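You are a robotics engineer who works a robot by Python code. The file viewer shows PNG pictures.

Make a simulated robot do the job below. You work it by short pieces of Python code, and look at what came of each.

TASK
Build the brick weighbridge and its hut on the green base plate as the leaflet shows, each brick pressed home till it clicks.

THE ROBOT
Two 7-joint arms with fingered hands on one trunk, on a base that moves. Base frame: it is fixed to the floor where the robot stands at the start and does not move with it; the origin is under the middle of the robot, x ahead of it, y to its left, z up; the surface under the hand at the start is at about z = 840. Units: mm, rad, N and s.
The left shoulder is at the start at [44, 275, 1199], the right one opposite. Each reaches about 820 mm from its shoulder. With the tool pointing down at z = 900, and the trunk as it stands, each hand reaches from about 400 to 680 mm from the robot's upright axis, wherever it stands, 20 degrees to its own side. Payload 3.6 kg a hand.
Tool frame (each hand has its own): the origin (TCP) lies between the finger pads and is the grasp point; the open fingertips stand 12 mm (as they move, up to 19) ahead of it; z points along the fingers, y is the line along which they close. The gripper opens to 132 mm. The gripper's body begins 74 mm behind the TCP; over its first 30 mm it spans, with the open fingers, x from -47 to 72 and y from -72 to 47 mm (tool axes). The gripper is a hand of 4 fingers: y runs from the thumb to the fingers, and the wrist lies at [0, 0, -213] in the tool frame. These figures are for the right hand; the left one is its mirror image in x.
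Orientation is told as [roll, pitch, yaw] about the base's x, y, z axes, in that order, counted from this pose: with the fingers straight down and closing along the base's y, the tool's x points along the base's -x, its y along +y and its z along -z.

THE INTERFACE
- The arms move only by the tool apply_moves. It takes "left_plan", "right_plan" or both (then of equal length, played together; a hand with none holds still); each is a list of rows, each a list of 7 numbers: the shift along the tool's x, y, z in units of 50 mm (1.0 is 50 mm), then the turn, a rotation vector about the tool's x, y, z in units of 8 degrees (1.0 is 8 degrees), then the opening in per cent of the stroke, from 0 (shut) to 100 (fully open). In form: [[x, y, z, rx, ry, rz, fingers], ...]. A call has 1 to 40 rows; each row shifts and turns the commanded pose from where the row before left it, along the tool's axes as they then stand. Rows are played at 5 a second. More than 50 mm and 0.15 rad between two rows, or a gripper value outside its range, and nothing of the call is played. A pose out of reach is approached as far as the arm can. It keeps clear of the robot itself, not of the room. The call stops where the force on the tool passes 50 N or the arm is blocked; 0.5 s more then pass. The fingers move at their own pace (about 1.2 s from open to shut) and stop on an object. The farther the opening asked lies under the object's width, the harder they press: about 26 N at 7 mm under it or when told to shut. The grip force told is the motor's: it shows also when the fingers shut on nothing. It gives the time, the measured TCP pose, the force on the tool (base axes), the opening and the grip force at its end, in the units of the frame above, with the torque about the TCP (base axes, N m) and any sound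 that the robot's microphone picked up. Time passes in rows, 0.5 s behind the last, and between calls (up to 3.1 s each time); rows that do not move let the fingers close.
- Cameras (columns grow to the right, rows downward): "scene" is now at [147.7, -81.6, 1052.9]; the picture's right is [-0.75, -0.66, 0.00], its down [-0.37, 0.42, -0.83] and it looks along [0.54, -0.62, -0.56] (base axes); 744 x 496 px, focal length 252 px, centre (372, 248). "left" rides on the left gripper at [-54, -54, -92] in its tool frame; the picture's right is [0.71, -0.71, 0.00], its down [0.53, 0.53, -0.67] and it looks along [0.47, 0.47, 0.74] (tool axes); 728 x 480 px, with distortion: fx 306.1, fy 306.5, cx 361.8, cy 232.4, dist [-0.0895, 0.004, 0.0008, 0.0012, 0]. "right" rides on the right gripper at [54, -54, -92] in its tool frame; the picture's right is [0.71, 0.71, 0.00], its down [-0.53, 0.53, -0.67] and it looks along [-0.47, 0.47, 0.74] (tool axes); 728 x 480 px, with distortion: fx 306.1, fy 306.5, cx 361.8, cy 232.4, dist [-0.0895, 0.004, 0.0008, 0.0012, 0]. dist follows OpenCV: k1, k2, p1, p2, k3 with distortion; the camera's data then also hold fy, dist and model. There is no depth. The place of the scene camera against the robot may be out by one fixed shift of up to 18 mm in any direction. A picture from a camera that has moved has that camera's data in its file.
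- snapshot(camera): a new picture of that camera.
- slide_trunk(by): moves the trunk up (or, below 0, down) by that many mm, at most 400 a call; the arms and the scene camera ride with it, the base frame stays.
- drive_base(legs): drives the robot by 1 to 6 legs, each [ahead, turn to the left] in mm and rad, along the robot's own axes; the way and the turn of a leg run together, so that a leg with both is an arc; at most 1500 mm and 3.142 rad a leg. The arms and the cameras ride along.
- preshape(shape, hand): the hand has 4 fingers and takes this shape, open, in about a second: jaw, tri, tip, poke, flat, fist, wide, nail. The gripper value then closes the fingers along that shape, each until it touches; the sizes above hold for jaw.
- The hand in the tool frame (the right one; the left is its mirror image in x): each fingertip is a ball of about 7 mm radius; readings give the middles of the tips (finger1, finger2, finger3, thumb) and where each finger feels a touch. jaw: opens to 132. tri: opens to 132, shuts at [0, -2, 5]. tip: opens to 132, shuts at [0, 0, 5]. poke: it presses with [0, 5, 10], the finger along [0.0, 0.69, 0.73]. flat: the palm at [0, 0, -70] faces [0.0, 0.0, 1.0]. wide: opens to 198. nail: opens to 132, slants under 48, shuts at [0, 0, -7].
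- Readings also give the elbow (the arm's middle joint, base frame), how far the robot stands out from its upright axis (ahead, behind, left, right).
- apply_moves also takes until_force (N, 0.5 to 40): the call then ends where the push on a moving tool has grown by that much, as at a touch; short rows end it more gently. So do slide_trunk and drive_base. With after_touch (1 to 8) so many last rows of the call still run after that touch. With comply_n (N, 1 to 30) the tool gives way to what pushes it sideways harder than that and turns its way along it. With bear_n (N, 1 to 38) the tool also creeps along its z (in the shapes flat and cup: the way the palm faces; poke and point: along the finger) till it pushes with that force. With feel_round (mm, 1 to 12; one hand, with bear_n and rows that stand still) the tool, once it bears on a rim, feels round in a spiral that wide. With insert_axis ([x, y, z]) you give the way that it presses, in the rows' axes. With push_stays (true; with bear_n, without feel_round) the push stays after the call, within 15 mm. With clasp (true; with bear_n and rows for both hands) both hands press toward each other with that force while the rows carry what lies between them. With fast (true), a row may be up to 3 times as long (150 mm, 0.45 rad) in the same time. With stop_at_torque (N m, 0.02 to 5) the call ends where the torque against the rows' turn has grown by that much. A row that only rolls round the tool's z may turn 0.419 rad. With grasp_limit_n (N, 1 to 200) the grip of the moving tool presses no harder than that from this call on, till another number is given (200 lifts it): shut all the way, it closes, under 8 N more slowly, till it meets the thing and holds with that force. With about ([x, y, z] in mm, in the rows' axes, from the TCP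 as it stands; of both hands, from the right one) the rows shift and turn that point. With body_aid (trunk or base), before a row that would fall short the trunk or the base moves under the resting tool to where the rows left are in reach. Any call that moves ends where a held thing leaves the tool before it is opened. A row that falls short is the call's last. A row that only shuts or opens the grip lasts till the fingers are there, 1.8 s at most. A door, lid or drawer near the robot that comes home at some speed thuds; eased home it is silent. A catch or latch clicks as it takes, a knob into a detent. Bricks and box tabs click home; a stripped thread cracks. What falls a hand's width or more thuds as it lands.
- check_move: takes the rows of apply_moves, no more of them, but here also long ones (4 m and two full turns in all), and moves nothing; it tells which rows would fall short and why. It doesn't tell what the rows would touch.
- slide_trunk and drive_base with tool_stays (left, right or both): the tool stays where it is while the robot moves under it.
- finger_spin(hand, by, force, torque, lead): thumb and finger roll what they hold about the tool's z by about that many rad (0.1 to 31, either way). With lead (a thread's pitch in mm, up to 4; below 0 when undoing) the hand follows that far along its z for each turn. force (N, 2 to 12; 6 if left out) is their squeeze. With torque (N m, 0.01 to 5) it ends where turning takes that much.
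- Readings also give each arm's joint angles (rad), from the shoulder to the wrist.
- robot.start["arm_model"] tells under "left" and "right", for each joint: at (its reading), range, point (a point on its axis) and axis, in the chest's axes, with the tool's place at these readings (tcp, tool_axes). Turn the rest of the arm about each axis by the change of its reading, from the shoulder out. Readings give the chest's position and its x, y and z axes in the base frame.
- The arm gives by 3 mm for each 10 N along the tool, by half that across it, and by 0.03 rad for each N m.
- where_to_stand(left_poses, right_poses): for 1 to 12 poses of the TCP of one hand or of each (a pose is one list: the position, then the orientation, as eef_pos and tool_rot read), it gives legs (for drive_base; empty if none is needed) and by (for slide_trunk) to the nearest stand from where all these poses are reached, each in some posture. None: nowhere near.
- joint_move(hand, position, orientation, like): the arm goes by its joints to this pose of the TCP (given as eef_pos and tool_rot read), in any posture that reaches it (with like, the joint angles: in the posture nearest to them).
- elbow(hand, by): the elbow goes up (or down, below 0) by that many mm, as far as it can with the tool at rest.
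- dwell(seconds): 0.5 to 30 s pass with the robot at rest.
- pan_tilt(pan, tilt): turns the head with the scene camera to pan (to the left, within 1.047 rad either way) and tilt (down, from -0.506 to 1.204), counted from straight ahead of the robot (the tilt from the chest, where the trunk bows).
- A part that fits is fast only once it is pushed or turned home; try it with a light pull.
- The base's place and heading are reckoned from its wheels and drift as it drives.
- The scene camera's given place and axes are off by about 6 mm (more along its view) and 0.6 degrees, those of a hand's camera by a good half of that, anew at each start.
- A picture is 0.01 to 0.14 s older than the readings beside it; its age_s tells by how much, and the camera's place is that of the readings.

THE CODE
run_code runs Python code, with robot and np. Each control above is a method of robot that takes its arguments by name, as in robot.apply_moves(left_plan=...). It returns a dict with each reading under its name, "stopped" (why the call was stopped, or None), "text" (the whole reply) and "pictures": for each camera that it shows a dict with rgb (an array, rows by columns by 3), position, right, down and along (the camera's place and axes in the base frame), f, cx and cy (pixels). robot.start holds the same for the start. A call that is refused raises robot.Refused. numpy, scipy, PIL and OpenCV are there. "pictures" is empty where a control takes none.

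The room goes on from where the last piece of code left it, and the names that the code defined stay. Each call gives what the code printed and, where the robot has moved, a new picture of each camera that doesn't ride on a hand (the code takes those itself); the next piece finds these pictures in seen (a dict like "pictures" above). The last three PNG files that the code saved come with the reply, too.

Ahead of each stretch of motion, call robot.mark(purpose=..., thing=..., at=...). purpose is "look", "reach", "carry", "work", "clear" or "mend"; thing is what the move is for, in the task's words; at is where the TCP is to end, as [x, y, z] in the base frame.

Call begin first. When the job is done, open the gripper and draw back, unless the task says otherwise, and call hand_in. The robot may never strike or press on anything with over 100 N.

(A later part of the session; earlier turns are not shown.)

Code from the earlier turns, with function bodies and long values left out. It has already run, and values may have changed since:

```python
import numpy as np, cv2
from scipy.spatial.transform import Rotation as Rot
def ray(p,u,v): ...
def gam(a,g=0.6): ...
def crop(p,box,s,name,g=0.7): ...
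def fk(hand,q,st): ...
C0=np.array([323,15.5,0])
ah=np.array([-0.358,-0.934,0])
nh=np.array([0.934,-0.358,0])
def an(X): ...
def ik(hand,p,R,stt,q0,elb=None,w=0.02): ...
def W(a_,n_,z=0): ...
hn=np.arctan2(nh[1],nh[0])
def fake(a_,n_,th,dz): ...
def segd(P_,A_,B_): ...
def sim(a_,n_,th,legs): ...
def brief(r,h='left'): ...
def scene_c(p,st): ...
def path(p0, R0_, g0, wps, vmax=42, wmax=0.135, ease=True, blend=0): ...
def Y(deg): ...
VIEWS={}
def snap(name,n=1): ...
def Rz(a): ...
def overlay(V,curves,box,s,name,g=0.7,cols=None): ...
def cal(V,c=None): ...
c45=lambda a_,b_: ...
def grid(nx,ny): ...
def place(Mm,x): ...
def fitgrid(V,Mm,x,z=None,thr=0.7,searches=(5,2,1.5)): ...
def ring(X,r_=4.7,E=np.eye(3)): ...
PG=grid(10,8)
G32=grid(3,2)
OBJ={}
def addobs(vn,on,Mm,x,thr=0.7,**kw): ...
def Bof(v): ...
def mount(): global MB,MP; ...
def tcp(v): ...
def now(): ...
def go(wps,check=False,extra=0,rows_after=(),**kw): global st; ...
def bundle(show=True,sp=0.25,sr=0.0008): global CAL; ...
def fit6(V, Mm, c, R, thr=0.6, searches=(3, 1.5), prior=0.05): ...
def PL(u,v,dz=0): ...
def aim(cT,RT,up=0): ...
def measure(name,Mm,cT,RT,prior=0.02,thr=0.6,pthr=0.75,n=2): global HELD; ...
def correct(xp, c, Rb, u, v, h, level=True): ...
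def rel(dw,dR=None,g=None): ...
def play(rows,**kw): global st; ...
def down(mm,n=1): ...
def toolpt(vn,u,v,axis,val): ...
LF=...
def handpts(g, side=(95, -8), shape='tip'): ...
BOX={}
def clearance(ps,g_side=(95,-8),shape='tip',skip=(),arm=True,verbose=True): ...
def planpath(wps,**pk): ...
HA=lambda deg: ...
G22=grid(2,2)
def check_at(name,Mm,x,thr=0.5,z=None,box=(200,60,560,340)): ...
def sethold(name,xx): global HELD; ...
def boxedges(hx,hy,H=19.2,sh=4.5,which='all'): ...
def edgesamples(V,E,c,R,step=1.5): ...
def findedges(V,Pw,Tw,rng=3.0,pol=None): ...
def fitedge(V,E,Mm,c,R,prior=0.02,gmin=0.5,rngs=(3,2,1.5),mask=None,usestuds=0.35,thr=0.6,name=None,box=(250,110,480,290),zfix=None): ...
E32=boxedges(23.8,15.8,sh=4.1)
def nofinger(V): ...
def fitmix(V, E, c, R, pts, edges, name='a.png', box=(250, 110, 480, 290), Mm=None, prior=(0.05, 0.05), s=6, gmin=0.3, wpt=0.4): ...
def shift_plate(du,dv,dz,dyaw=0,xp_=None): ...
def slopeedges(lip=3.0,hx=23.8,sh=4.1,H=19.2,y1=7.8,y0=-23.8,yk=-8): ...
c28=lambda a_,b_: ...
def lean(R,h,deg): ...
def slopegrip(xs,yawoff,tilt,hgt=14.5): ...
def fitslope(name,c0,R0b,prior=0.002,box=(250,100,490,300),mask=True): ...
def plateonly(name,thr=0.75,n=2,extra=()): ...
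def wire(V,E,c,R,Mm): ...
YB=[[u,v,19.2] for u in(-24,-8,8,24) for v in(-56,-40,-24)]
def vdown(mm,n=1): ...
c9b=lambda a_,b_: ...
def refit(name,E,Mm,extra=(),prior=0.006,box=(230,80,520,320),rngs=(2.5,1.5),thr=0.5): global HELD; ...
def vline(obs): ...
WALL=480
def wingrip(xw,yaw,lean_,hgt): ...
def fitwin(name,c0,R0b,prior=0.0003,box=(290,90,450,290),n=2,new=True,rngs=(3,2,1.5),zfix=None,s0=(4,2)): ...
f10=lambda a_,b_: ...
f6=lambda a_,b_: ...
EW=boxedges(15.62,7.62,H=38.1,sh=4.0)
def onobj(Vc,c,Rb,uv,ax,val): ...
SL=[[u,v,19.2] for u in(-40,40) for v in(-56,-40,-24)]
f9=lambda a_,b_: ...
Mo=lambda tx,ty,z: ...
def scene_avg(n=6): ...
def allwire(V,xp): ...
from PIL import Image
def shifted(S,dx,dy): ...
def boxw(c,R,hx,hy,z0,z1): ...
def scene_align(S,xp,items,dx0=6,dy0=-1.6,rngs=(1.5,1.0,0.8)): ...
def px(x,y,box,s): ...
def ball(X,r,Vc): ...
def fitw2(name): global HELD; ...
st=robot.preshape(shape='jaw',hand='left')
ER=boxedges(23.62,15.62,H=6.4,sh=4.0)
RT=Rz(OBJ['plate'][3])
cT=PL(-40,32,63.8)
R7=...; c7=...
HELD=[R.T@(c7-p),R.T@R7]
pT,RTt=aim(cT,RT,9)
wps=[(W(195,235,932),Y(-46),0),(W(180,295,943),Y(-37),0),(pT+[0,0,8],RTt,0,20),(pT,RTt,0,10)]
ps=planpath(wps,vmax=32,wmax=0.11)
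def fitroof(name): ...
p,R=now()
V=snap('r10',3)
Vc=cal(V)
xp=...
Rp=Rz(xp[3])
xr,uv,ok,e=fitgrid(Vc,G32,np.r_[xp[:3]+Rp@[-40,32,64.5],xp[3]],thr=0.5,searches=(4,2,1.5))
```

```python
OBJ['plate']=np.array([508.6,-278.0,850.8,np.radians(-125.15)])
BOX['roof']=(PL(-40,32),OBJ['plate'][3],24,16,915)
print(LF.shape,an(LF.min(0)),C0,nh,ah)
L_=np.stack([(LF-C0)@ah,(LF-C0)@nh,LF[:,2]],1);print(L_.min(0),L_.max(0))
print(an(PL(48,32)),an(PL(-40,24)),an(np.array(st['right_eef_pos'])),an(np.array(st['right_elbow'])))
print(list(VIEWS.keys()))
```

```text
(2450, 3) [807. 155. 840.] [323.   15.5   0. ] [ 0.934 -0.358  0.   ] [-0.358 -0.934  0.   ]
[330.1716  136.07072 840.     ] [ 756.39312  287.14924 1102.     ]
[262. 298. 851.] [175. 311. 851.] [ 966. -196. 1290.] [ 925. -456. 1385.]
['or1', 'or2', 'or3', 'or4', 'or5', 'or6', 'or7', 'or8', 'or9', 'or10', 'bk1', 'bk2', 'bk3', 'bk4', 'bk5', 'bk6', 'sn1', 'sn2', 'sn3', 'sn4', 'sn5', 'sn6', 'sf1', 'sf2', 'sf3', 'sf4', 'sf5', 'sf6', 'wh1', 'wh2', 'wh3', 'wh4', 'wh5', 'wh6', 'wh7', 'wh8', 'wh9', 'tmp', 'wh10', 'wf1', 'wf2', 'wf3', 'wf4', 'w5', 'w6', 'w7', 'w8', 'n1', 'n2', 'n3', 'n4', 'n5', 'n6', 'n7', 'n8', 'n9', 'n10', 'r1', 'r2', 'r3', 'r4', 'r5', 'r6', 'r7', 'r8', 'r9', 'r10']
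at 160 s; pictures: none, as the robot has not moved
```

```python
Sx=scene_c(scene_avg(8),st);Rp=Rz(xp[3])
dW=scene_align(Sx,xp,[(E32,xp[:3]+Rp@[-40,32,19.2],Rp,None)]);print(dW);S2=shifted(Sx,*dW)
p,R=now()
S,nf=handpts(30,shape='jaw');X=S[:,:3]@R.T+p
q,e,pts=ik('left',p,R,st,st['left_joint angles'])
cv=[ball(X[i],S[i,3],S2) for i in range(nf,len(S))]+[ball(pts[3]*s_+pts[5]*(1-s_),48,S2) for s_ in (0.3,0.6)]
overlay(S2,cv,(140,0,380,260),4.5,'a.png',0.7)
# knuckle pins from the hand camera
Vk=cal(VIEWS['w5']);pk,Rk=tcp(VIEWS['w5']);o_=Rk.T@(np.array(Vk['position'])-pk)
for nm,(u_,v_),ax in [('f1 knuckle',(540/2,360/2),1),('f1 distal',(631/2,315/2),1),('th knuckle',(922/2,385/2),0),('th distal',(804/2,376/2),0)]:
    d=Rk.T@ray(Vk,u_,v_)
    print(nm,[ (o_+d*((-w_-o_[ax])/d[ax])).round(1).tolist() for w_ in (7,9,11)])
V=snap('r11',4);Image.fromarray(gam(V['rgb'],0.6)).resize((1456,960),Image.LANCZOS).save('b.png')
```

```text
{0: (11, 0.38, [0.2, -1.0]), 2: (8, 0.48, [-1.0, 0.2]), 6: (25, 0.08, [-0.2, 1.0]), 7: (30, 0.05, [-0.3, 1.0]), 8: (8, -0.4, [-1.0, 0.3]), 9: (20, 0.11, [0.7, 0.7]), 10: (20, -0.06, [0.7, 0.7]), 11: (7, -0.44, [-1.0, 0.3])}
[ 7.24802185 -1.54623714]
f1 knuckle [[-44.2, -7.0, -34.1], [-44.7, -9.0, -37.0], [-45.3, -11.0, -39.9]]
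f1 distal [[-33.9, -7.0, -9.3], [-34.9, -9.0, -13.3], [-35.9, -11.0, -17.3]]
th knuckle [[-7.0, -37.0, -31.8], [-9.0, -37.6, -34.5], [-11.0, -38.1, -37.1]]
th distal [[-7.0, -19.7, -11.5], [-9.0, -21.0, -15.0], [-11.0, -22.2, -18.5]]
at 160 s; pictures: a.png, b.png
```

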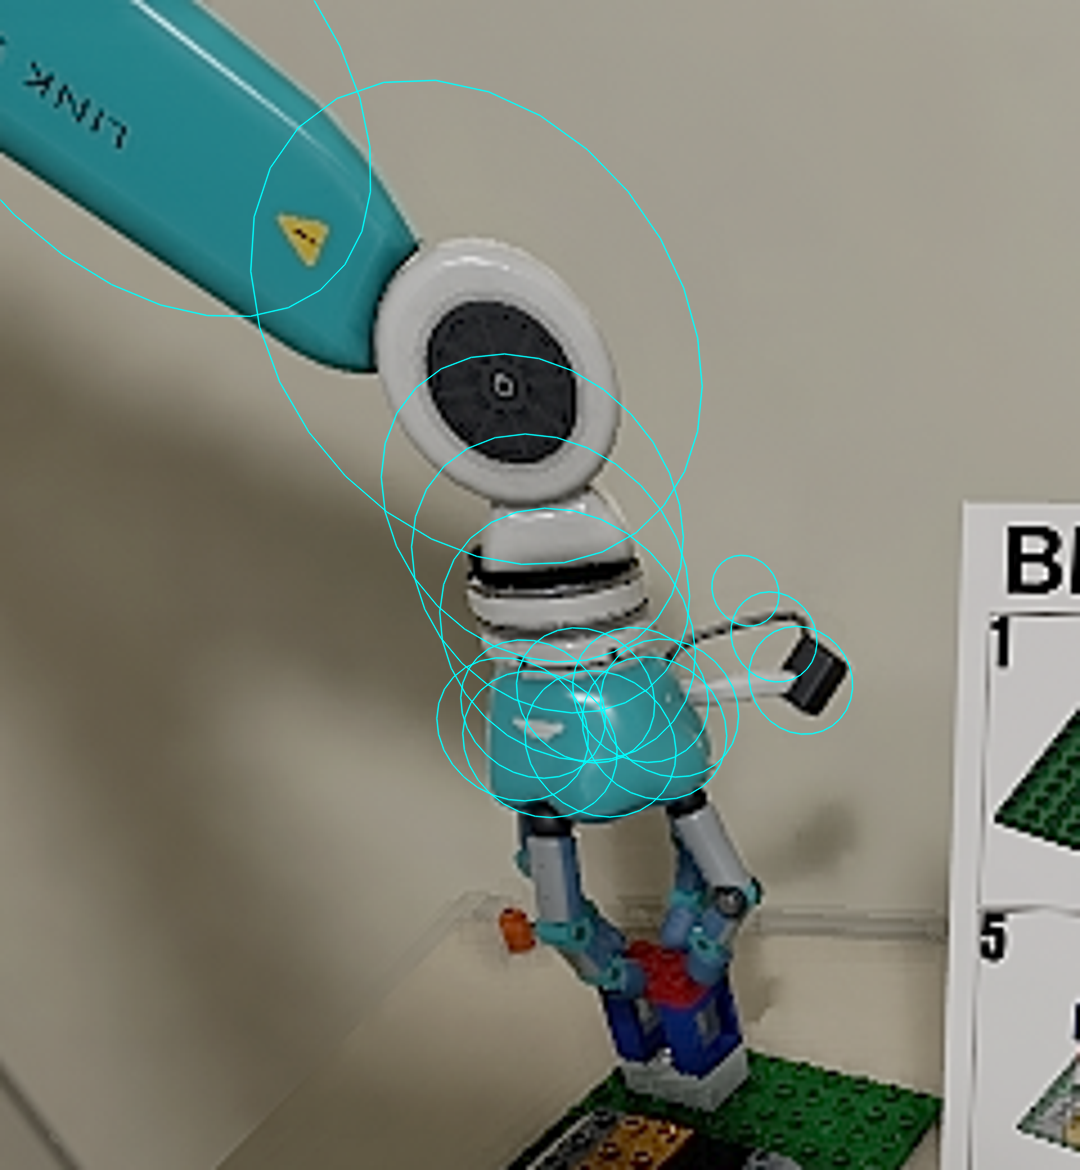

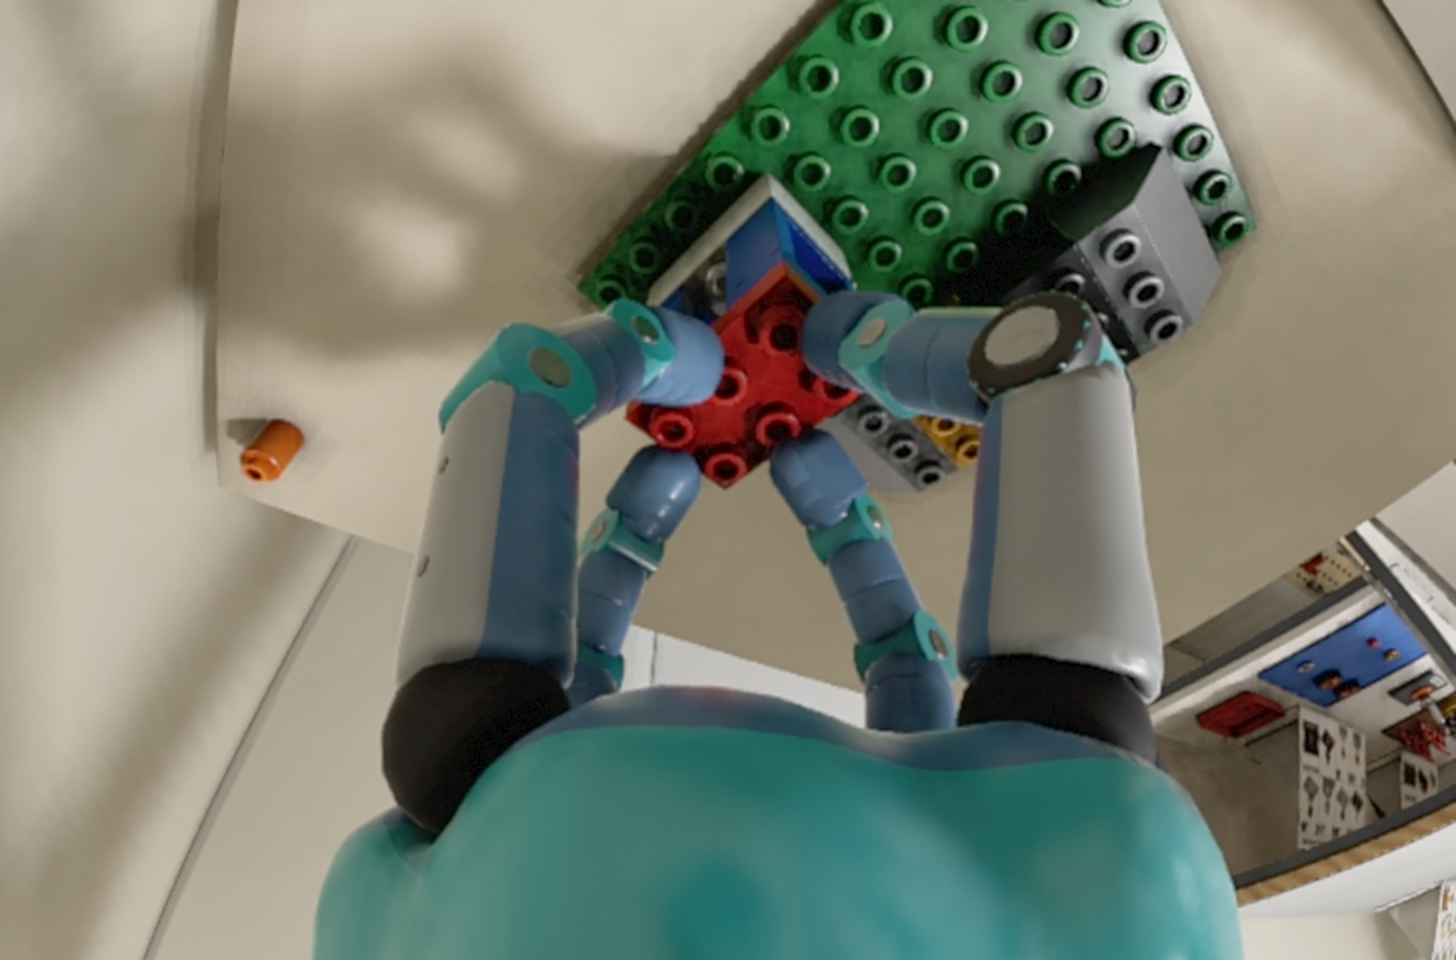

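```python
def handpts(g,side=(95,-8),shape='tip'):
    S=[]
    def seg(a,b,ra,rb,n=5):
        for s in np.linspace(0,1,n):S.append([*(np.array(a,float)*(1-s)+np.array(b,float)*s),ra*(1-s)+rb*s])
    t=g/2+7;k=np.interp(t,[7,19.3,35,73],[36,45,54,66]);pin=np.interp(t,[7,19.3,35,73],[19,34,47,75])
    dirs=[(0,1),(0,-1)]+([(1,0),(-1,0)] if shape=='jaw' else [])
    for dx,dy in dirs:
        f=lambda r_,z:(dx*r_,dy*r_,z)
        seg(f(35,-74),f(k,-37),10,10);seg(f(k,-37),f(pin,-14),10,9,4);seg(f(pin,-14),f(t,4.5),8.5,7.5,4)
    if shape!='jaw':
        for dx in(1,-1):seg((dx*37,0,-74),(dx*61,0,-46),11,11);seg((dx*61,0,-46),(dx*side[0],0,side[1]),10,8,7)
    nf=len(S)
    for ang in np.arange(0,360,45):S.append([22*np.cos(np.radians(ang)),22*np.sin(np.radians(ang)),-94,24])
    seg((0,0,-125),(0,0,-165),33,33,3);S.append([0,0,-213,53])
    seg((-56,-56,-100),(-45,-45,-125),20,12,3)
    return np.array(S),nf
def trial(a_,n_,th,dz,verbose=True):
    q=np.array(st['left_joint angles']);p,R=now();p=p+[0,0,40];out={}
    for s_ in np.linspace(0,1,8):
        S_,h=fake(373+(a_-373)*s_,-258+(n_+258)*s_,34.6+(th-34.6)*s_,139+dz*s_);q,e,pts=ik('left',p,R,S_,q)
    def run(q,p,R,wps,tag):
        worst=[0,999,999]
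        for (pp,RR,g) in path(p,R,0,[(w[0],w[1],0) for w in wps]):
            q,e,pts=ik('left',pp,RR,S_,q);worst[0]=max(worst[0],e);worst[1]=min(worst[1],segd(LF,pts[3],pts[5])-42);worst[2]=min(worst[2],WALL-(pts[3]-C0)@nh-55)
        out[tag]=(np.round(worst).tolist(),an(pts[3]).tolist(),q.round(1).tolist());return q,pp,RR
    qb,pb,Rb=run(q,p,R,[(W(260,385,935),Y(-30)),(W(588,388,910),Y(-30)),(W(588,388,862),Y(-30))],'black')
    qt,pt,Rt=run(qb,pb,Rb,[(W(588,388,900),Y(-30)),(W(270,385,910),Y(-35)),(W(262,298,868),Y(-35))],'tower')
    run(qt,pt,Rt,[(W(225,250,930),Y(-35)),(W(240,130,910),Y(-20)),(W(310,70,900),Y(-10)),(W(468,78,900),Y(-9)),(W(468,78,862),Y(-9))],'green')
    run(qt,pt,Rt,[(W(240,330,950),Y(-35)),(W(31,430,900),lean(Y(-111),nh,15)),(W(31,440,858),lean(Y(-111),nh,15))],'round')
    if verbose:
        print('stand',a_,n_,th,dz)
        for k,v in out.items():print('   ',k,v)
for cfg in [(373,-258,60,0),(373,-258,70,0),(373,-258,80,0),(373,-258,90,0),(373,-258,75,40),(373,-258,75,-40)]:trial(*cfg)
```

```text
stand 373 -258 60 0
    black ([0.0, 31.0, 107.0], [372.0, 289.0, 1239.0], [1.1, 0.9, -1.6, 1.0, -1.4, 0.9, -0.5])
    tower ([0.0, 29.0, 107.0], [148.0, 293.0, 1347.0], [0.7, 1.7, -1.8, 2.0, -2.1, 0.4, -0.1])
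    green ([89.0, 26.0, 132.0], [282.0, 279.0, 1169.0], [0.6, 1.0, -1.4, 2.2, -2.4, 1.3, 1.1])
    round ([0.0, 33.0, 137.0], [40.0, 230.0, 1308.0], [-0.7, 1.5, -0.5, 1.3, -1.0, 0.2, -3.0])
stand 373 -258 70 0
    black ([0.0, 45.0, 93.0], [387.0, 320.0, 1271.0], [1.0, 1.2, -1.7, 1.2, -1.4, 0.8, -0.3])
    tower ([0.0, 29.0, 93.0], [215.0, 313.0, 1366.0], [0.5, 1.8, -1.9, 2.0, -2.5, 0.2, 0.4])
    green ([138.0, 36.0, 118.0], [187.0, 142.0, 1049.0], [-0.3, 0.6, -0.4, 2.3, -2.8, 1.8, 0.5])
    round ([387.0, 33.0, 118.0], [76.0, 212.0, 1340.0], [1.9, 2.5, -2.5, 1.4, -1.4, 0.4, -2.9])
stand 373 -258 80 0
    black ([51.0, 47.0, 86.0], [372.0, 333.0, 1259.0], [0.4, 1.4, -1.0, 1.4, -1.6, 0.9, -0.3])
    tower ([350.0, -6.0, 87.0], [332.0, 332.0, 1375.0], [1.0, 1.8, -2.5, 2.0, 1.8, 0.2, -3.0])
    green ([581.0, -10.0, 99.0], [483.0, 262.0, 1449.0], [-1.1, 2.5, 0.2, 2.4, 2.8, 0.7, -3.0])
    round ([470.0, 6.0, 100.0], [154.0, 248.0, 1363.0], [1.7, 2.5, -2.5, 1.5, -1.2, 0.4, -3.0])
stand 373 -258 90 0
    black ([268.0, 50.0, 87.0], [402.0, 337.0, 1290.0], [-0.1, 1.6, -0.7, 1.5, -1.5, 0.7, -0.3])
    tower ([279.0, -18.0, 87.0], [433.0, 336.0, 1321.0], [0.5, 1.6, -2.5, 1.9, 1.8, 0.6, -3.0])
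    green ([560.0, -14.0, 89.0], [707.0, 135.0, 1302.0], [1.5, 0.7, -2.5, 2.5, 2.8, 1.0, -3.0])
    round ([564.0, 2.0, 87.0], [270.0, 271.0, 1164.0], [-0.4, 1.0, -2.5, 0.7, 2.1, 1.2, -3.0])
stand 373 -258 75 40
    black ([20.0, 47.0, 88.0], [410.0, 321.0, 1293.0], [0.8, 1.3, -1.7, 1.2, -1.4, 0.7, -0.4])
    tower ([0.0, 23.0, 88.0], [316.0, 336.0, 1363.0], [0.8, 1.6, -2.5, 1.9, -0.7, -0.3, -1.2])
    green ([2.0, 34.0, 91.0], [465.0, 295.0, 1267.0], [1.0, 1.0, -2.1, 2.2, 0.4, -0.9, -1.3])
    round ([172.0, 32.0, 92.0], [235.0, 304.0, 1253.0], [0.1, 1.3, -2.5, 1.0, -1.3, -0.8, -1.6])
stand 373 -258 75 -40
    black ([0.0, 48.0, 90.0], [379.0, 334.0, 1268.0], [0.9, 1.5, -1.6, 1.5, -1.4, 0.8, -0.3])
    tower ([0.0, 28.0, 89.0], [239.0, 307.0, 1369.0], [0.7, 2.0, -2.2, 2.1, -2.7, 0.2, 0.6])
    green ([492.0, 36.0, 108.0], [207.0, 199.0, 1043.0], [-0.3, 0.7, -0.4, 2.5, -2.6, 1.8, 0.7])
    round ([0.0, 33.0, 113.0], [204.0, 312.0, 1283.0], [-0.3, 1.7, -1.8, 1.3, -1.7, -0.6, -1.7])
at 160 s; pictures: none, as the robot has not moved
```

```python
def PO(p,R):return [float(x) for x in p]+[float(x) for x in Rot.from_matrix(R@Y(0).T).as_euler('xyz')]
poses=[PO(W(588,388,862),Y(-30)),PO(W(588,388,905),Y(-30)),PO(W(262,298,868),Y(-35)),PO(W(468,78,862),Y(-9)),PO(W(437,409,862),Y(-63)),PO(W(31,440,858),lean(Y(-111),nh,15)),PO(W(175,311,935),Y(-35))]
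r=robot.where_to_stand(left_poses=poses);print(r['text']);
if r.get('legs') is not None:print(sim(373,-258,34.6,r['legs']))
def trial(a_,n_,th,dz,lb=0,verbose=True):
    q=np.array(st['left_joint angles']);p,R=now();p=p+[0,0,40];out={}
    for s_ in np.linspace(0,1,8):
        S_,h=fake(373+(a_-373)*s_,-258+(n_+258)*s_,34.6+(th-34.6)*s_,139+dz*s_);q,e,pts=ik('left',p,R,S_,q)
    def run(q,p,R,wps,tag):
        worst=[0,999,999]
        for (pp,RR,g) in path(p,R,0,[(w[0],w[1],0) for w in wps]):
            q,e,pts=ik('left',pp,RR,S_,q);worst[0]=max(worst[0],e);worst[1]=min(worst[1],segd(LF,pts[3],pts[5])-42);worst[2]=min(worst[2],np.linalg.norm(pts[5]-pts[1]))
        out[tag]=(np.round(worst).tolist(),an(pts[3]).tolist(),q.round(1).tolist());return q,pp,RR
    RB=lean(Y(-30),ah,lb)
    qb,pb,Rb=run(q,p,R,[(W(260,392,935),Y(-30)),(W(588,390,905),RB),(W(588,388,862),RB)],'black')
    qt,pt,Rt=run(qb,pb,Rb,[(W(588,390,900),RB),(W(270,392,910),Y(-35)),(W(262,298,868),Y(-35))],'tower')
    qg,pg,Rg=run(qt,pt,Rt,[(W(250,280,915),Y(-35)),(W(245,180,900),lean(Y(-25),-nh,10)),(W(300,80,890),lean(Y(-15),-nh,22)),(W(390,70,890),lean(Y(-9),-nh,18)),(W(468,78,895),Y(-9)),(W(468,78,862),Y(-9))],'green')
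    run(qt,pt,Rt,[(W(262,310,945),Y(-35)),(W(300,395,935),Y(-50)),(W(437,405,905),Y(-63)),(W(437,409,862),Y(-63))],'red')
    run(qt,pt,Rt,[(W(240,330,950),Y(-35)),(W(31,430,900),lean(Y(-111),nh,15)),(W(31,440,858),lean(Y(-111),nh,15))],'round')
    print('stand',a_,n_,th,dz,'shoulder',an(pts[1]) if 0 else an(fk('left',q,S_)[2][1]))
    for k,v in out.items():print('   ',k,v)
for cfg in [(373,-258,57,0),(373,-258,60,20),(385,-240,55,0),(400,-235,55,20),(450,-235,50,20),(480,-235,45,0)]:trial(*cfg)
```

```text
legs: [[150.0, 0.0], [0.0, -0.262]]
by: 0.0
(np.float64(458.1765617579652), np.float64(-134.52954471983372), np.float64(49.611494232427575))
stand 373 -258 57 0 shoulder [ 252.   -2. 1319.]
    black ([0.0, 24.0, 374.0], [372.0, 275.0, 1231.0], [1.1, 0.8, -1.6, 0.9, -1.4, 1.0, -0.5])
    tower ([0.0, 29.0, 383.0], [131.0, 287.0, 1339.0], [0.7, 1.7, -1.8, 2.0, -2.0, 0.5, -0.1])
    green ([0.0, 31.0, 286.0], [304.0, 283.0, 1198.0], [0.9, 1.0, -1.6, 2.2, -2.3, 1.2, 1.2])
    red ([0.0, 27.0, 357.0], [252.0, 309.0, 1273.0], [1.0, 1.2, -1.7, 1.3, -1.4, 0.8, -1.1])
    round ([0.0, 33.0, 369.0], [39.0, 233.0, 1310.0], [-0.5, 1.6, -0.7, 1.3, -0.9, 0.2, -3.0])
stand 373 -258 60 20 shoulder [ 265.    4. 1338.]
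    black ([0.0, 29.0, 379.0], [380.0, 281.0, 1245.0], [1.0, 0.9, -1.6, 0.9, -1.4, 0.9, -0.5])
    tower ([0.0, 29.0, 390.0], [156.0, 298.0, 1350.0], [0.7, 1.7, -1.8, 1.9, -2.1, 0.4, -0.0])
    green ([0.0, 31.0, 297.0], [311.0, 284.0, 1205.0], [0.8, 1.0, -1.6, 2.1, -2.4, 1.2, 1.2])
    red ([0.0, 27.0, 363.0], [269.0, 314.0, 1290.0], [0.9, 1.3, -1.7, 1.3, -1.4, 0.7, -1.1])
    round ([0.0, 33.0, 373.0], [41.0, 229.0, 1307.0], [-0.6, 1.5, -0.6, 1.2, -1.0, 0.2, -3.0])
stand 385 -240 55 0 shoulder [ 255.   12. 1319.]
    black ([0.0, 31.0, 362.0], [365.0, 294.0, 1233.0], [1.1, 0.8, -1.6, 1.0, -1.5, 1.0, -0.4])
    tower ([0.0, 29.0, 372.0], [125.0, 297.0, 1336.0], [0.7, 1.7, -1.8, 2.0, -2.1, 0.5, -0.1])
    green ([0.0, 29.0, 278.0], [305.0, 291.0, 1184.0], [0.8, 0.9, -1.6, 2.2, -2.4, 1.3, 1.2])
    red ([0.0, 27.0, 346.0], [246.0, 322.0, 1274.0], [1.0, 1.2, -1.7, 1.4, -1.5, 0.8, -1.0])
    round ([0.0, 33.0, 356.0], [41.0, 245.0, 1317.0], [-0.4, 1.6, -0.8, 1.4, -0.9, 0.2, -2.9])
stand 400 -235 55 20 shoulder [ 270.   17. 1338.]
    black ([0.0, 35.0, 369.0], [372.0, 299.0, 1245.0], [1.1, 0.9, -1.6, 1.0, -1.5, 0.9, -0.4])
    tower ([0.0, 29.0, 381.0], [141.0, 303.0, 1344.0], [0.7, 1.6, -1.8, 2.0, -2.2, 0.5, -0.0])
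    green ([0.0, 31.0, 290.0], [303.0, 288.0, 1185.0], [0.7, 0.9, -1.6, 2.2, -2.4, 1.3, 1.2])
    red ([0.0, 27.0, 352.0], [259.0, 326.0, 1287.0], [0.9, 1.2, -1.7, 1.4, -1.5, 0.7, -1.0])
    round ([0.0, 33.0, 362.0], [42.0, 237.0, 1312.0], [-0.5, 1.5, -0.7, 1.3, -1.0, 0.2, -3.0])
stand 450 -235 50 20 shoulder [ 298.    5. 1338.]
    black ([0.0, 34.0, 387.0], [376.0, 295.0, 1248.0], [1.1, 0.9, -1.6, 1.1, -1.5, 0.9, -0.4])
    tower ([0.0, 29.0, 392.0], [146.0, 278.0, 1345.0], [0.7, 1.6, -1.8, 1.9, -2.1, 0.5, -0.2])
    green ([0.0, 31.0, 289.0], [290.0, 278.0, 1185.0], [0.7, 0.9, -1.6, 2.2, -2.5, 1.3, 1.1])
    red ([0.0, 27.0, 364.0], [265.0, 312.0, 1286.0], [1.0, 1.2, -1.7, 1.4, -1.5, 0.7, -1.1])
    round ([5.0, 33.0, 377.0], [36.0, 170.0, 1257.0], [-0.6, 1.3, -0.2, 1.1, -1.4, 0.6, -3.0])
stand 480 -235 45 0 shoulder [ 309.   -9. 1319.]
    black ([0.0, 30.0, 394.0], [371.0, 288.0, 1237.0], [1.1, 0.8, -1.6, 1.1, -1.5, 1.0, -0.5])
    tower ([0.0, 29.0, 392.0], [134.0, 250.0, 1336.0], [0.8, 1.7, -1.8, 1.9, -1.9, 0.5, -0.4])
    green ([0.0, 31.0, 274.0], [280.0, 270.0, 1181.0], [0.8, 1.0, -1.6, 2.3, -2.5, 1.3, 1.1])
    red ([0.0, 27.0, 367.0], [257.0, 296.0, 1271.0], [1.0, 1.2, -1.7, 1.4, -1.5, 0.8, -1.2])
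    round ([26.0, 33.0, 382.0], [44.0, 144.0, 1224.0], [-0.5, 1.3, -0.1, 1.1, -1.6, 0.7, -3.0])
at 160 s; pictures: scene
```

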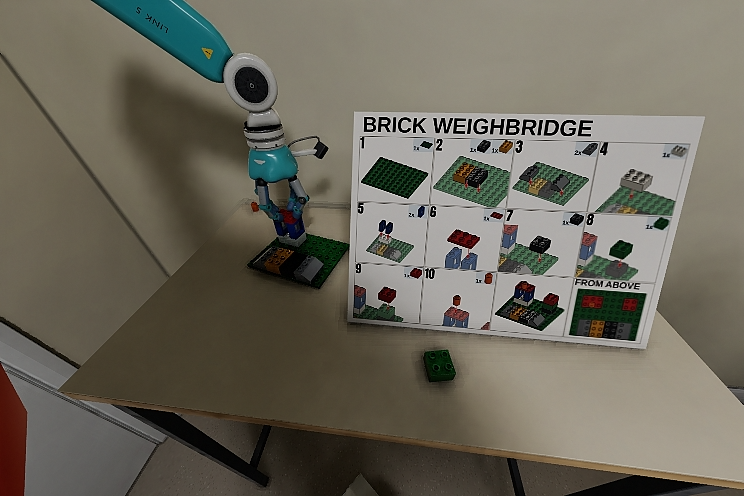

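```python
p,R=now()
robot.mark(purpose='clear',thing='red roof plate',at=[float(x) for x in p+[0,0,38]])
play([rel([0,0,0.8],g=40),[0,0,0,0,0,0,48]])
p,R=now()
go([(p+[0,0,38]+5*ah+10*nh,Y(-35),42,16)])
RF=[[-40+u_,32+v_,63.8] for u_ in(-16,0,16) for v_ in(-8,8)]
def platefit(name,extra,searches=(3,1.5,1.5),x0=None):
    V=snap(name,3);Vc=cal(V);Mm=np.vstack([PG]+[np.array(e_,float) for e_ in extra])
    xp,uv,ok,e=fitgrid(Vc,Mm,OBJ['plate'] if x0 is None else x0,thr=0.75,searches=searches)
    print('plate',xp[:3].round(2),np.degrees(xp[3]).round(2),ok.sum(),e[ok].mean().round(2));return Vc,xp,Mm[ok]
Vc,xpA,Mk=platefit('h1',[YB[:6],SL,RF]);Rp=Rz(xpA[3])
overlay(Vc,[ring(X) for X in place(Mk,xpA)]+wire(Vc,ER,xpA[:3]+Rp@[-40,32,63.8],Rp,np.zeros((0,3))),(220,0,560,280),4,'a.png',0.6)
xr,uv,ok,e=fitgrid(Vc,G32,np.r_[xpA[:3]+Rp@[-40,32,63.8],xpA[3]],thr=0.5,searches=(3,2,1.5));print('roof',(Rp.T@(xr[:3]-xpA[:3])).round(2),ok,e.round(2))
```

```text
t 161.1 stop None pos [560.1, -264.5, 918.9] rot [0.001, 0.009, -0.618] F [-0.2, 1.2, -0.1] T [0.0, 0.02, 0.01] open 62.5 grip 0.0
  q [0.988, 1.456, -1.653, 1.717, -1.616, 0.848, -0.735] elbow [  -1.  197. 1325.] tcp [177. 322. 919.]
  > left joints allow a turn about the tool's z of: [2.269, -3.665]
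t 162.3 stop None pos [566.9, -272.4, 958.8] rot [-0.002, 0.0, -0.612] F [0.4, -0.2, 0.2] T [-0.05, -0.02, 0.0] open 55.7 grip 0.0
  q [1.044, 1.513, -1.614, 1.756, -1.573, 0.925, -0.757] elbow [  -8.  194. 1347.] tcp [182. 331. 959.]
  > left joints allow a turn about the tool's z of: [2.269, -3.665]
  tcp [ 566.83 -272.61  958.82] err [-0.89 -1.29  0.99] [-0.0018  0.0012 -0.0023] rows 4
plate [ 508.55 -278.87  850.86] -124.85 32 0.2
roof [-40.04  31.97  63.79] [ True  True  True  True  True  True] [0.4  0.18 0.14 0.15 0.17 0.02]
at 162 s; pictures: scene, a.png
```

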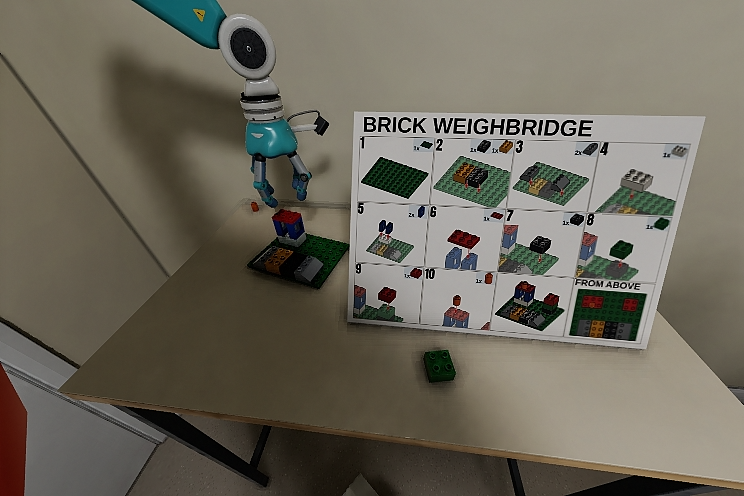

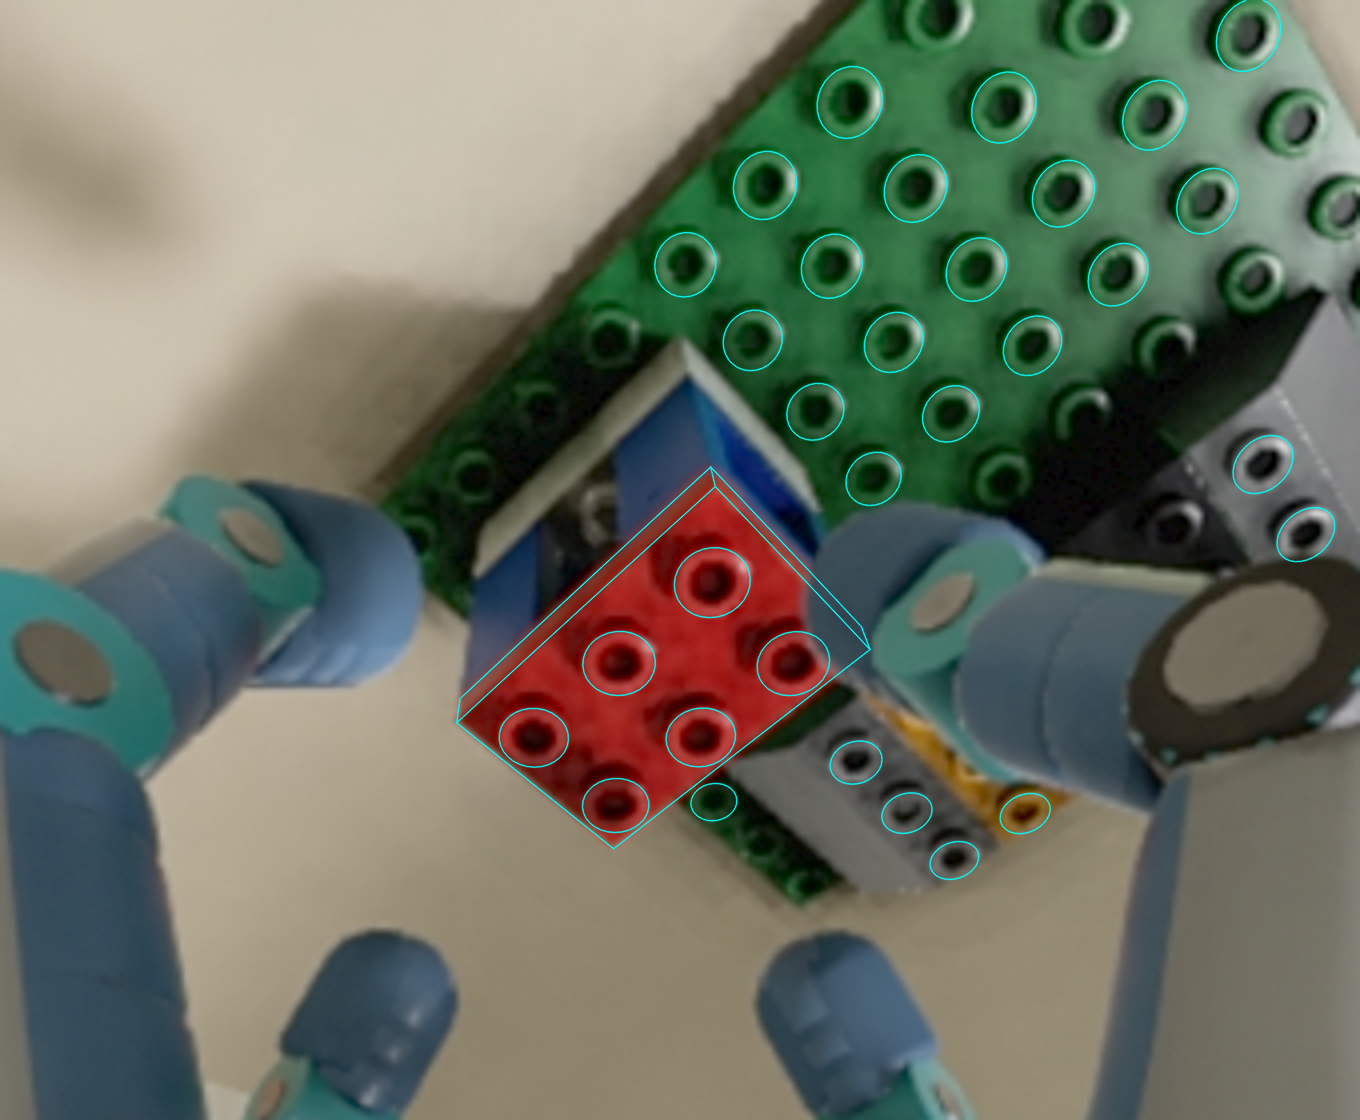

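```python
robot.mark(purpose='reach',thing='black 2x2 brick',at=[float(x) for x in W(588,388,862)])
r=robot.drive_base(legs=[[28,-0.39]],tool_stays='left');st=r;brief(r);print(r['text'][-700:])
V=snap('h2',3);Vc=cal(V)
overlay(Vc,[ring(X) for X in place(Mk,xpA)],(220,0,560,280),4,'a.png',0.6)
```

```text
t 166.4 stop None pos [567.0, -267.4, 958.0] rot [0.002, -0.001, -0.609] F [0.6, 0.1, 0.6] T [-0.02, 0.0, 0.01] open 55.5 grip 0.1
  q [0.668, 2.058, -1.798, 2.117, -1.686, 0.44, -0.607] elbow [  74.  258. 1435.] tcp [177. 329. 958.]
os: [-396.5, -743.1, 1289.6]
right_tool_rot: [0.006, -0.001, -1.356]
right_ft_force: [-0.6, 0.1, -0.7]
right_wrist_torque: [0.02, -0.01, 0.01]
right_opening: 131.9
right_grip_force: 0.1
right_shape: jaw
right_fingertips: [[72.7, -0.5, 4.5], [0.4, 72.4, 4.7], [-72.4, -0.1, 5.0], [-0.1, -72.4, 4.5]]
right_joint angles: [1.052, 1.587, -0.567, 1.735, -1.332, 1.958, 2.07]
right_elbow: [-551.0, -522.3, 1387.9]
trunk travel left (down, up): [-595.0, 80.0]
robot x, y, heading: [-21.1, -264.8, -1.348]
stands out: [466.0, 256.0, 643.0, 634.0]
chest position: [-23.6, -265.4, 1317.9]
chest axes: [[0.2191, -0.9757, -0.0017], [0.9757, 0.2191, 0.0001], [0.0003, -0.0017, 1.0]]
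head pan, tilt: [0.719, 0.682]
at 166 s; pictures: scene, a.png
```

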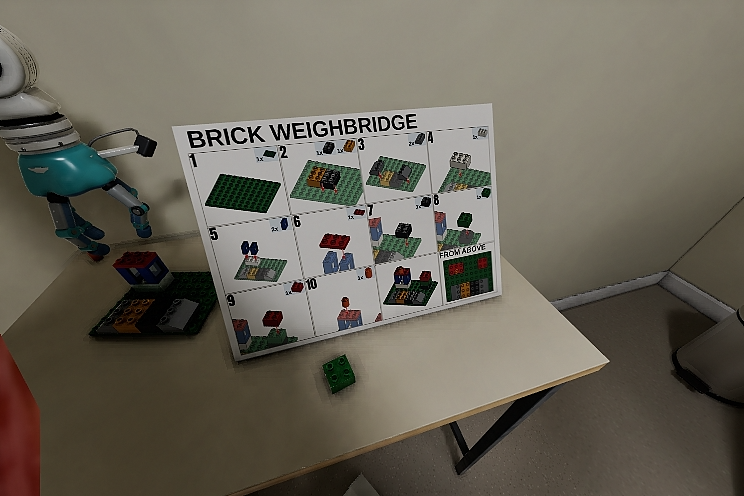

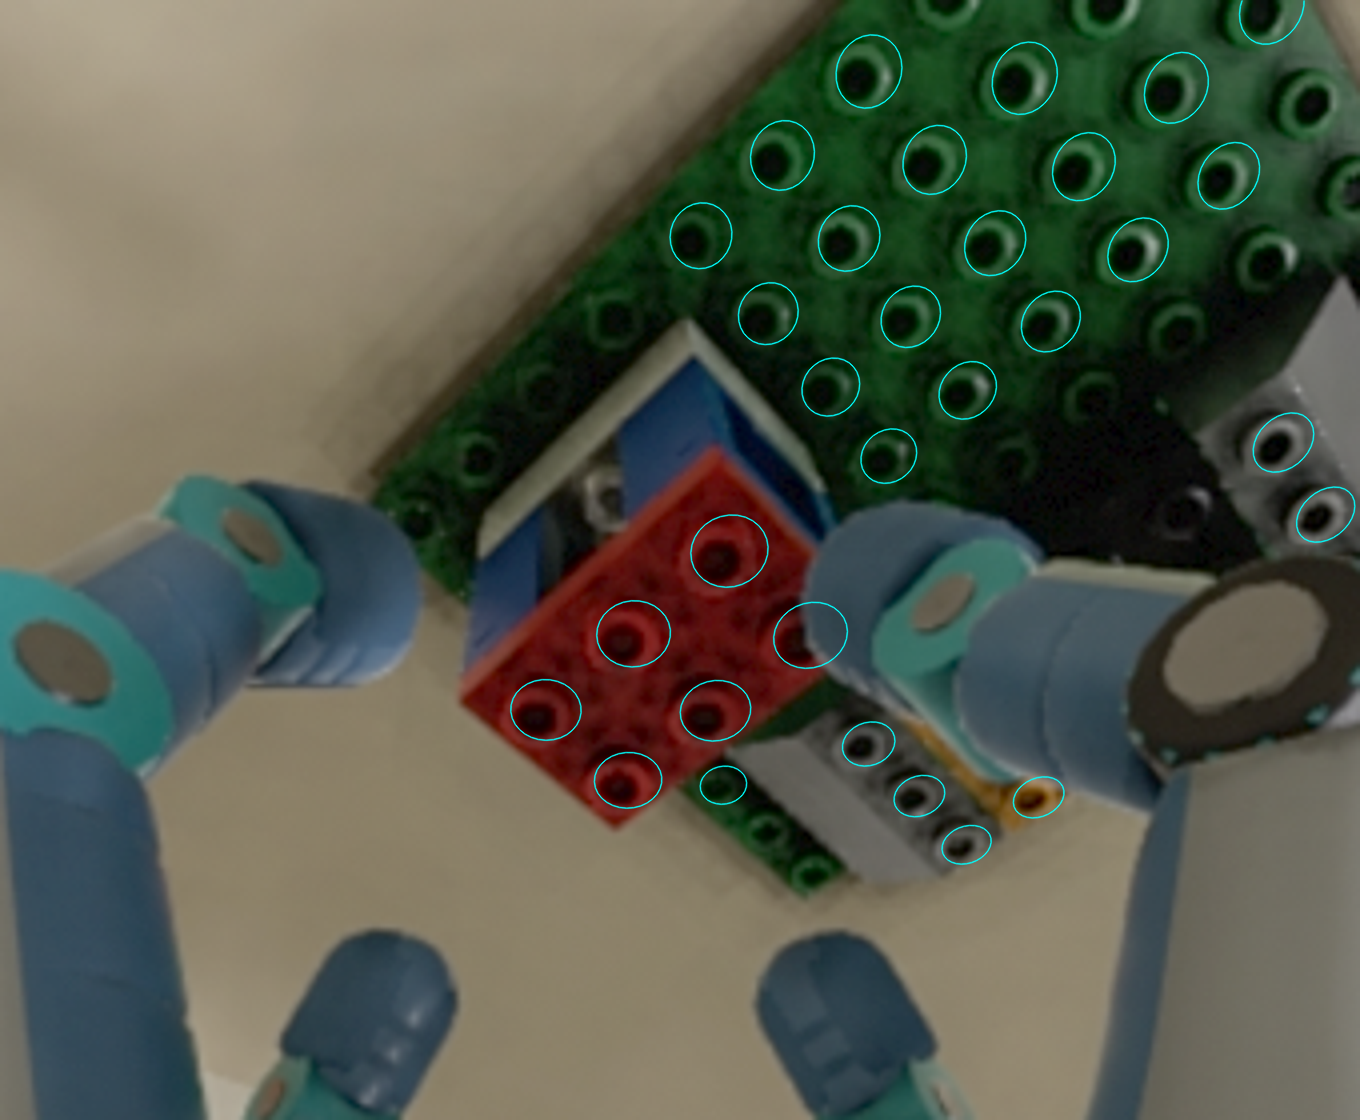

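```python
Vc,xpB,Mk=platefit('h2',[YB[:6],SL,RF],searches=(5,2,1.5),x0=xpA);OBJ['plate']=xpB.copy()
print('axis',an(np.r_[st['robot x, y, heading'][:2],0]),np.degrees(hn-st['robot x, y, heading'][2]))
_cl=clearance
def clearance(ps,g_side=(95,-8),shape='jaw',skip=(),arm=True,verbose=True):
    q=np.array(st['left_joint angles']);best={}
    def upd(k,d,i):
        if k not in best or d<best[k][0]:best[k]=(round(float(d),1),i)
    for i,(p,R,g) in enumerate(ps):
        S,nf=handpts(g*1.32,g_side,shape);X=S[:,:3]@R.T+p;rr=S[:,3]
        D=np.linalg.norm(X[:,None]-LF[None],axis=2).min(1)-rr;upd('leaflet',D.min(),i)
        upd('wall',(WALL-(X-C0)@nh-rr).min(),i);upd('table',(X[:,2]-rr-840).min(),i)
        for k,(c_,yw_,hx,hy,zt) in BOX.items():
            if k in skip:continue
            L=(X-[c_[0],c_[1],0])@Rz(yw_);d=np.stack([np.maximum(np.abs(L[:,0])-hx,0),np.maximum(np.abs(L[:,1])-hy,0),np.maximum(L[:,2]-zt,0)],1)
            upd(k,(np.linalg.norm(d,axis=1)-rr).min(),i)
        if arm:
            q,e,pts=ik('left',p,R,st,q);upd('forearm',segd(LF,pts[3],pts[5])-44,i);upd('upperarm',segd(LF,pts[1],pts[3])-62,i);upd('-ik',-e,i);upd('elbowwall',WALL-(pts[3]-C0)@nh-62,i)
    if verbose:print({k:v for k,v in best.items() if v[0]<50},'q',q.round(2),'elbow',an(pts[3]) if arm else '')
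    return best
wps=[(W(260,385,945),Y(-38),42),(W(340,396,925),Y(-42),42),(W(437,398,912),Y(-42),42),(W(588,388,905),Y(-30),42)]
clearance(planpath(wps[:3]));clearance(planpath(wps));go(wps+[(W(588,388,862),Y(-30),42)],check=True)
```

```text
plate [ 509.75 -277.59  851.  ] -124.67 36 0.18
axis [ 385. -221.    0.] 56.26300022255298
{'wall': (21.5, 7), 'red': (39.8, 7), 'win1': (36.4, 0), 'win2': (32.5, 1), 'roof': (26.5, 1), '-ik': (-0.0, 7)} q [ 0.95  1.38 -1.58  1.62 -1.61  0.88 -0.5 ] elbow [ 222.  340. 1309.]
{'leaflet': (49.3, 11), 'wall': (22.0, 6), 'red': (36.6, 8), 'b22': (29.9, 10), 'win1': (36.4, 0), 'win2': (32.5, 1), 'roof': (26.5, 1), '-ik': (-0.0, 11)} q [ 1.08  0.97 -1.53  1.2  -1.55  1.04 -0.3 ] elbow [ 346.  325. 1263.]
13 rows: every row is in reach
left fingertips at the last pose, as now bent (base frame): [[504.0, -690.0, 854.0], [491.0, -642.0, 854.0], [443.0, -655.0, 854.0], [457.0, -702.0, 855.0]]
at 166 s; pictures: scene
```

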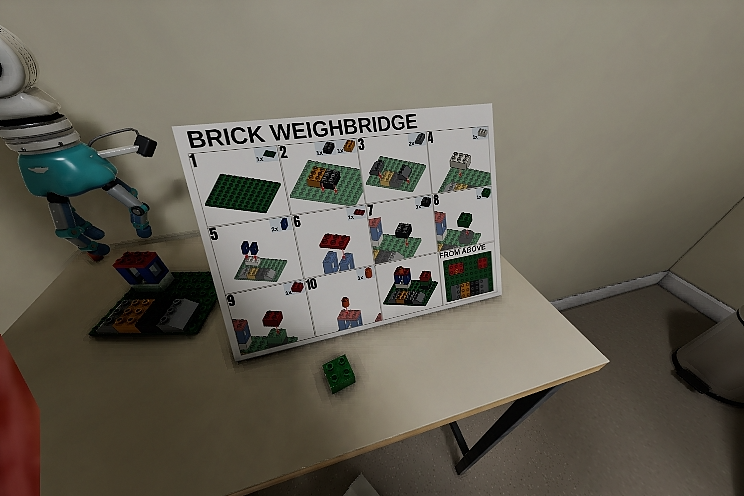

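```python
wps=[(W(260,380,945),Y(-38),42),(W(340,390,927),Y(-42),42),(W(445,392,914),Y(-40),42)]
r=go(wps,until_force=None) if False else go(wps)
V=snap('b1',3);Vc=cal(V)
overlay(Vc,[np.array([W(a_,469,840) for a_ in np.linspace(150,600,30)]),np.array([W(a_,327,840) for a_ in np.linspace(330,600,30)]),ring(W(437,409,863.3),16)],(0,0,728,480),2,'a.png',0.6)
```

```text
t 168.5 stop None pos [528.8, -541.2, 912.0] rot [0.002, 0.0, -0.7] F [-0.2, -0.3, -0.5] T [0.01, 0.01, 0.0] open 55.5 grip 0.1
  q [0.965, 1.381, -1.581, 1.648, -1.63, 0.894, -0.426] elbow [ 224.  343. 1308.] tcp [446. 392. 912.]
  > left joints allow a turn about the tool's z of: [2.443, -3.316]
  tcp [ 527.99 -540.59  913.45] err [-1.83 -0.12 -0.55] [ 0.0018 -0.0028 -0.0023] rows 8
at 168 s; pictures: scene, a.png
```

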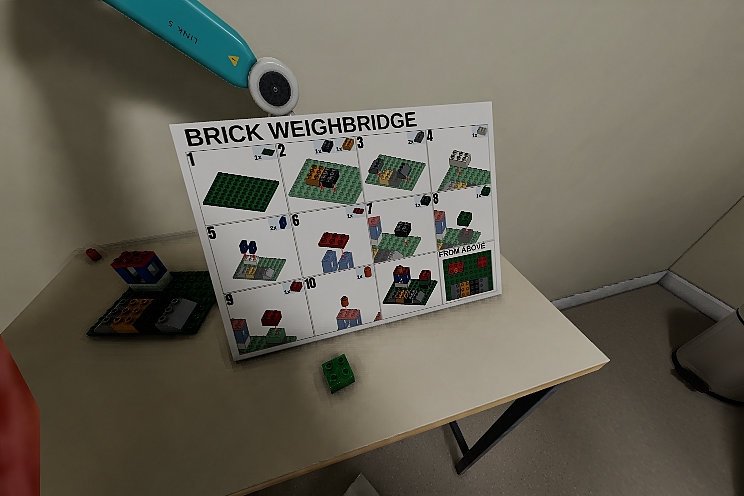

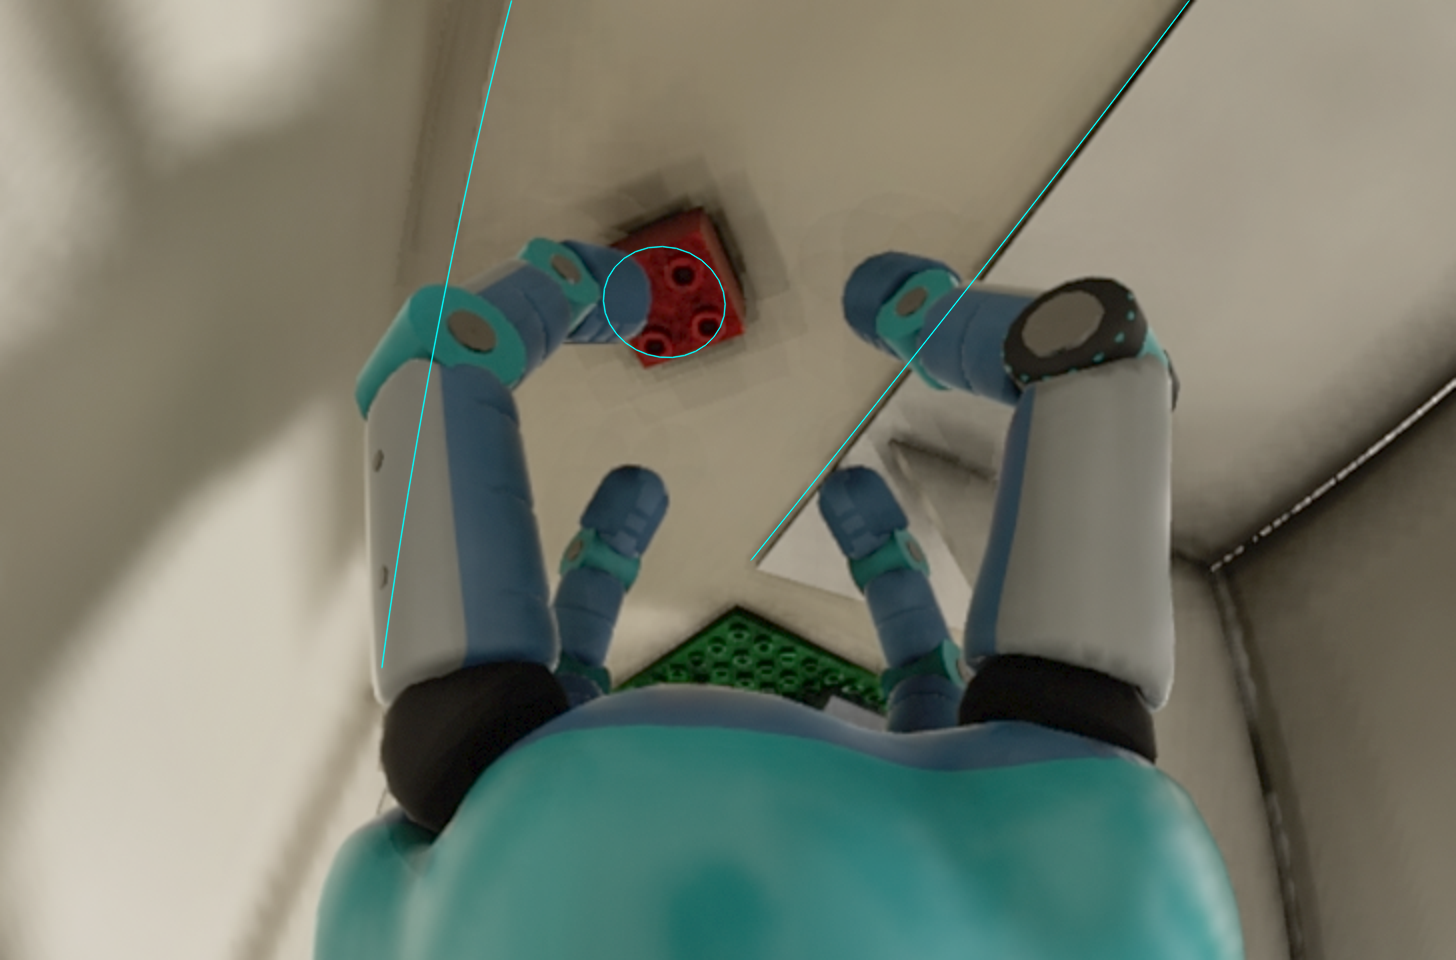

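```python
xR,uv,ok,e=fitgrid(Vc,G22,np.r_[W(437,409,863.3),HA(42)],z=863.3,thr=0.6,searches=(5,2,1.5));print('red',xR,an(xR[:3]),np.degrees(xR[3]),ok,e.round(2))
OBJ['red']=xR.copy()
wps=[(W(590,387,908),Y(-30),44)]
clearance(planpath(wps))
r=go(wps,extra=1)
V=snap('b2',5);Vc=cal(V)
overlay(Vc,[np.array([W(a_,469,840) for a_ in np.linspace(300,750,30)]),np.array([W(a_,327,840) for a_ in np.linspace(330,750,30)]),ring(W(588,388,863.3),16)],(0,0,728,480),2,'a.png',0.6)
crop(Vc,(290,80,440,230),7,'b.png',0.4)
```

```text
red [ 547.35767484 -536.89286462  863.30049684   -1.09332556] [436. 407. 863.] -62.64294043672851 [ True  True  True False] [0.15 0.16 0.12 0.  ]
{'leaflet': (48.8, 4), 'wall': (26.3, 4), 'red': (39.8, 0), 'b22': (33.0, 3), '-ik': (-0.0, 4)} q [ 1.09  0.97 -1.53  1.2  -1.55  1.05 -0.29] elbow [ 346.  325. 1264.]
t 169.8 stop None pos [475.0, -674.5, 907.2] rot [-0.001, 0.002, -0.519] F [-0.7, 0.1, -0.2] T [0.01, 0.03, -0.01] open 58.6 grip 0.1
  q [1.086, 0.977, -1.517, 1.213, -1.559, 1.056, -0.29] elbow [ 345.  327. 1263.] tcp [590. 389. 907.]
  > left joints allow a turn about the tool's z of: [2.618, -3.316]
  tcp [ 473.43 -673.95  908.88] err [0.19 0.16 0.88] [ 0.0021 -0.0002  0.004 ] rows 6
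at 170 s; pictures: scene, a.png, b.png
```

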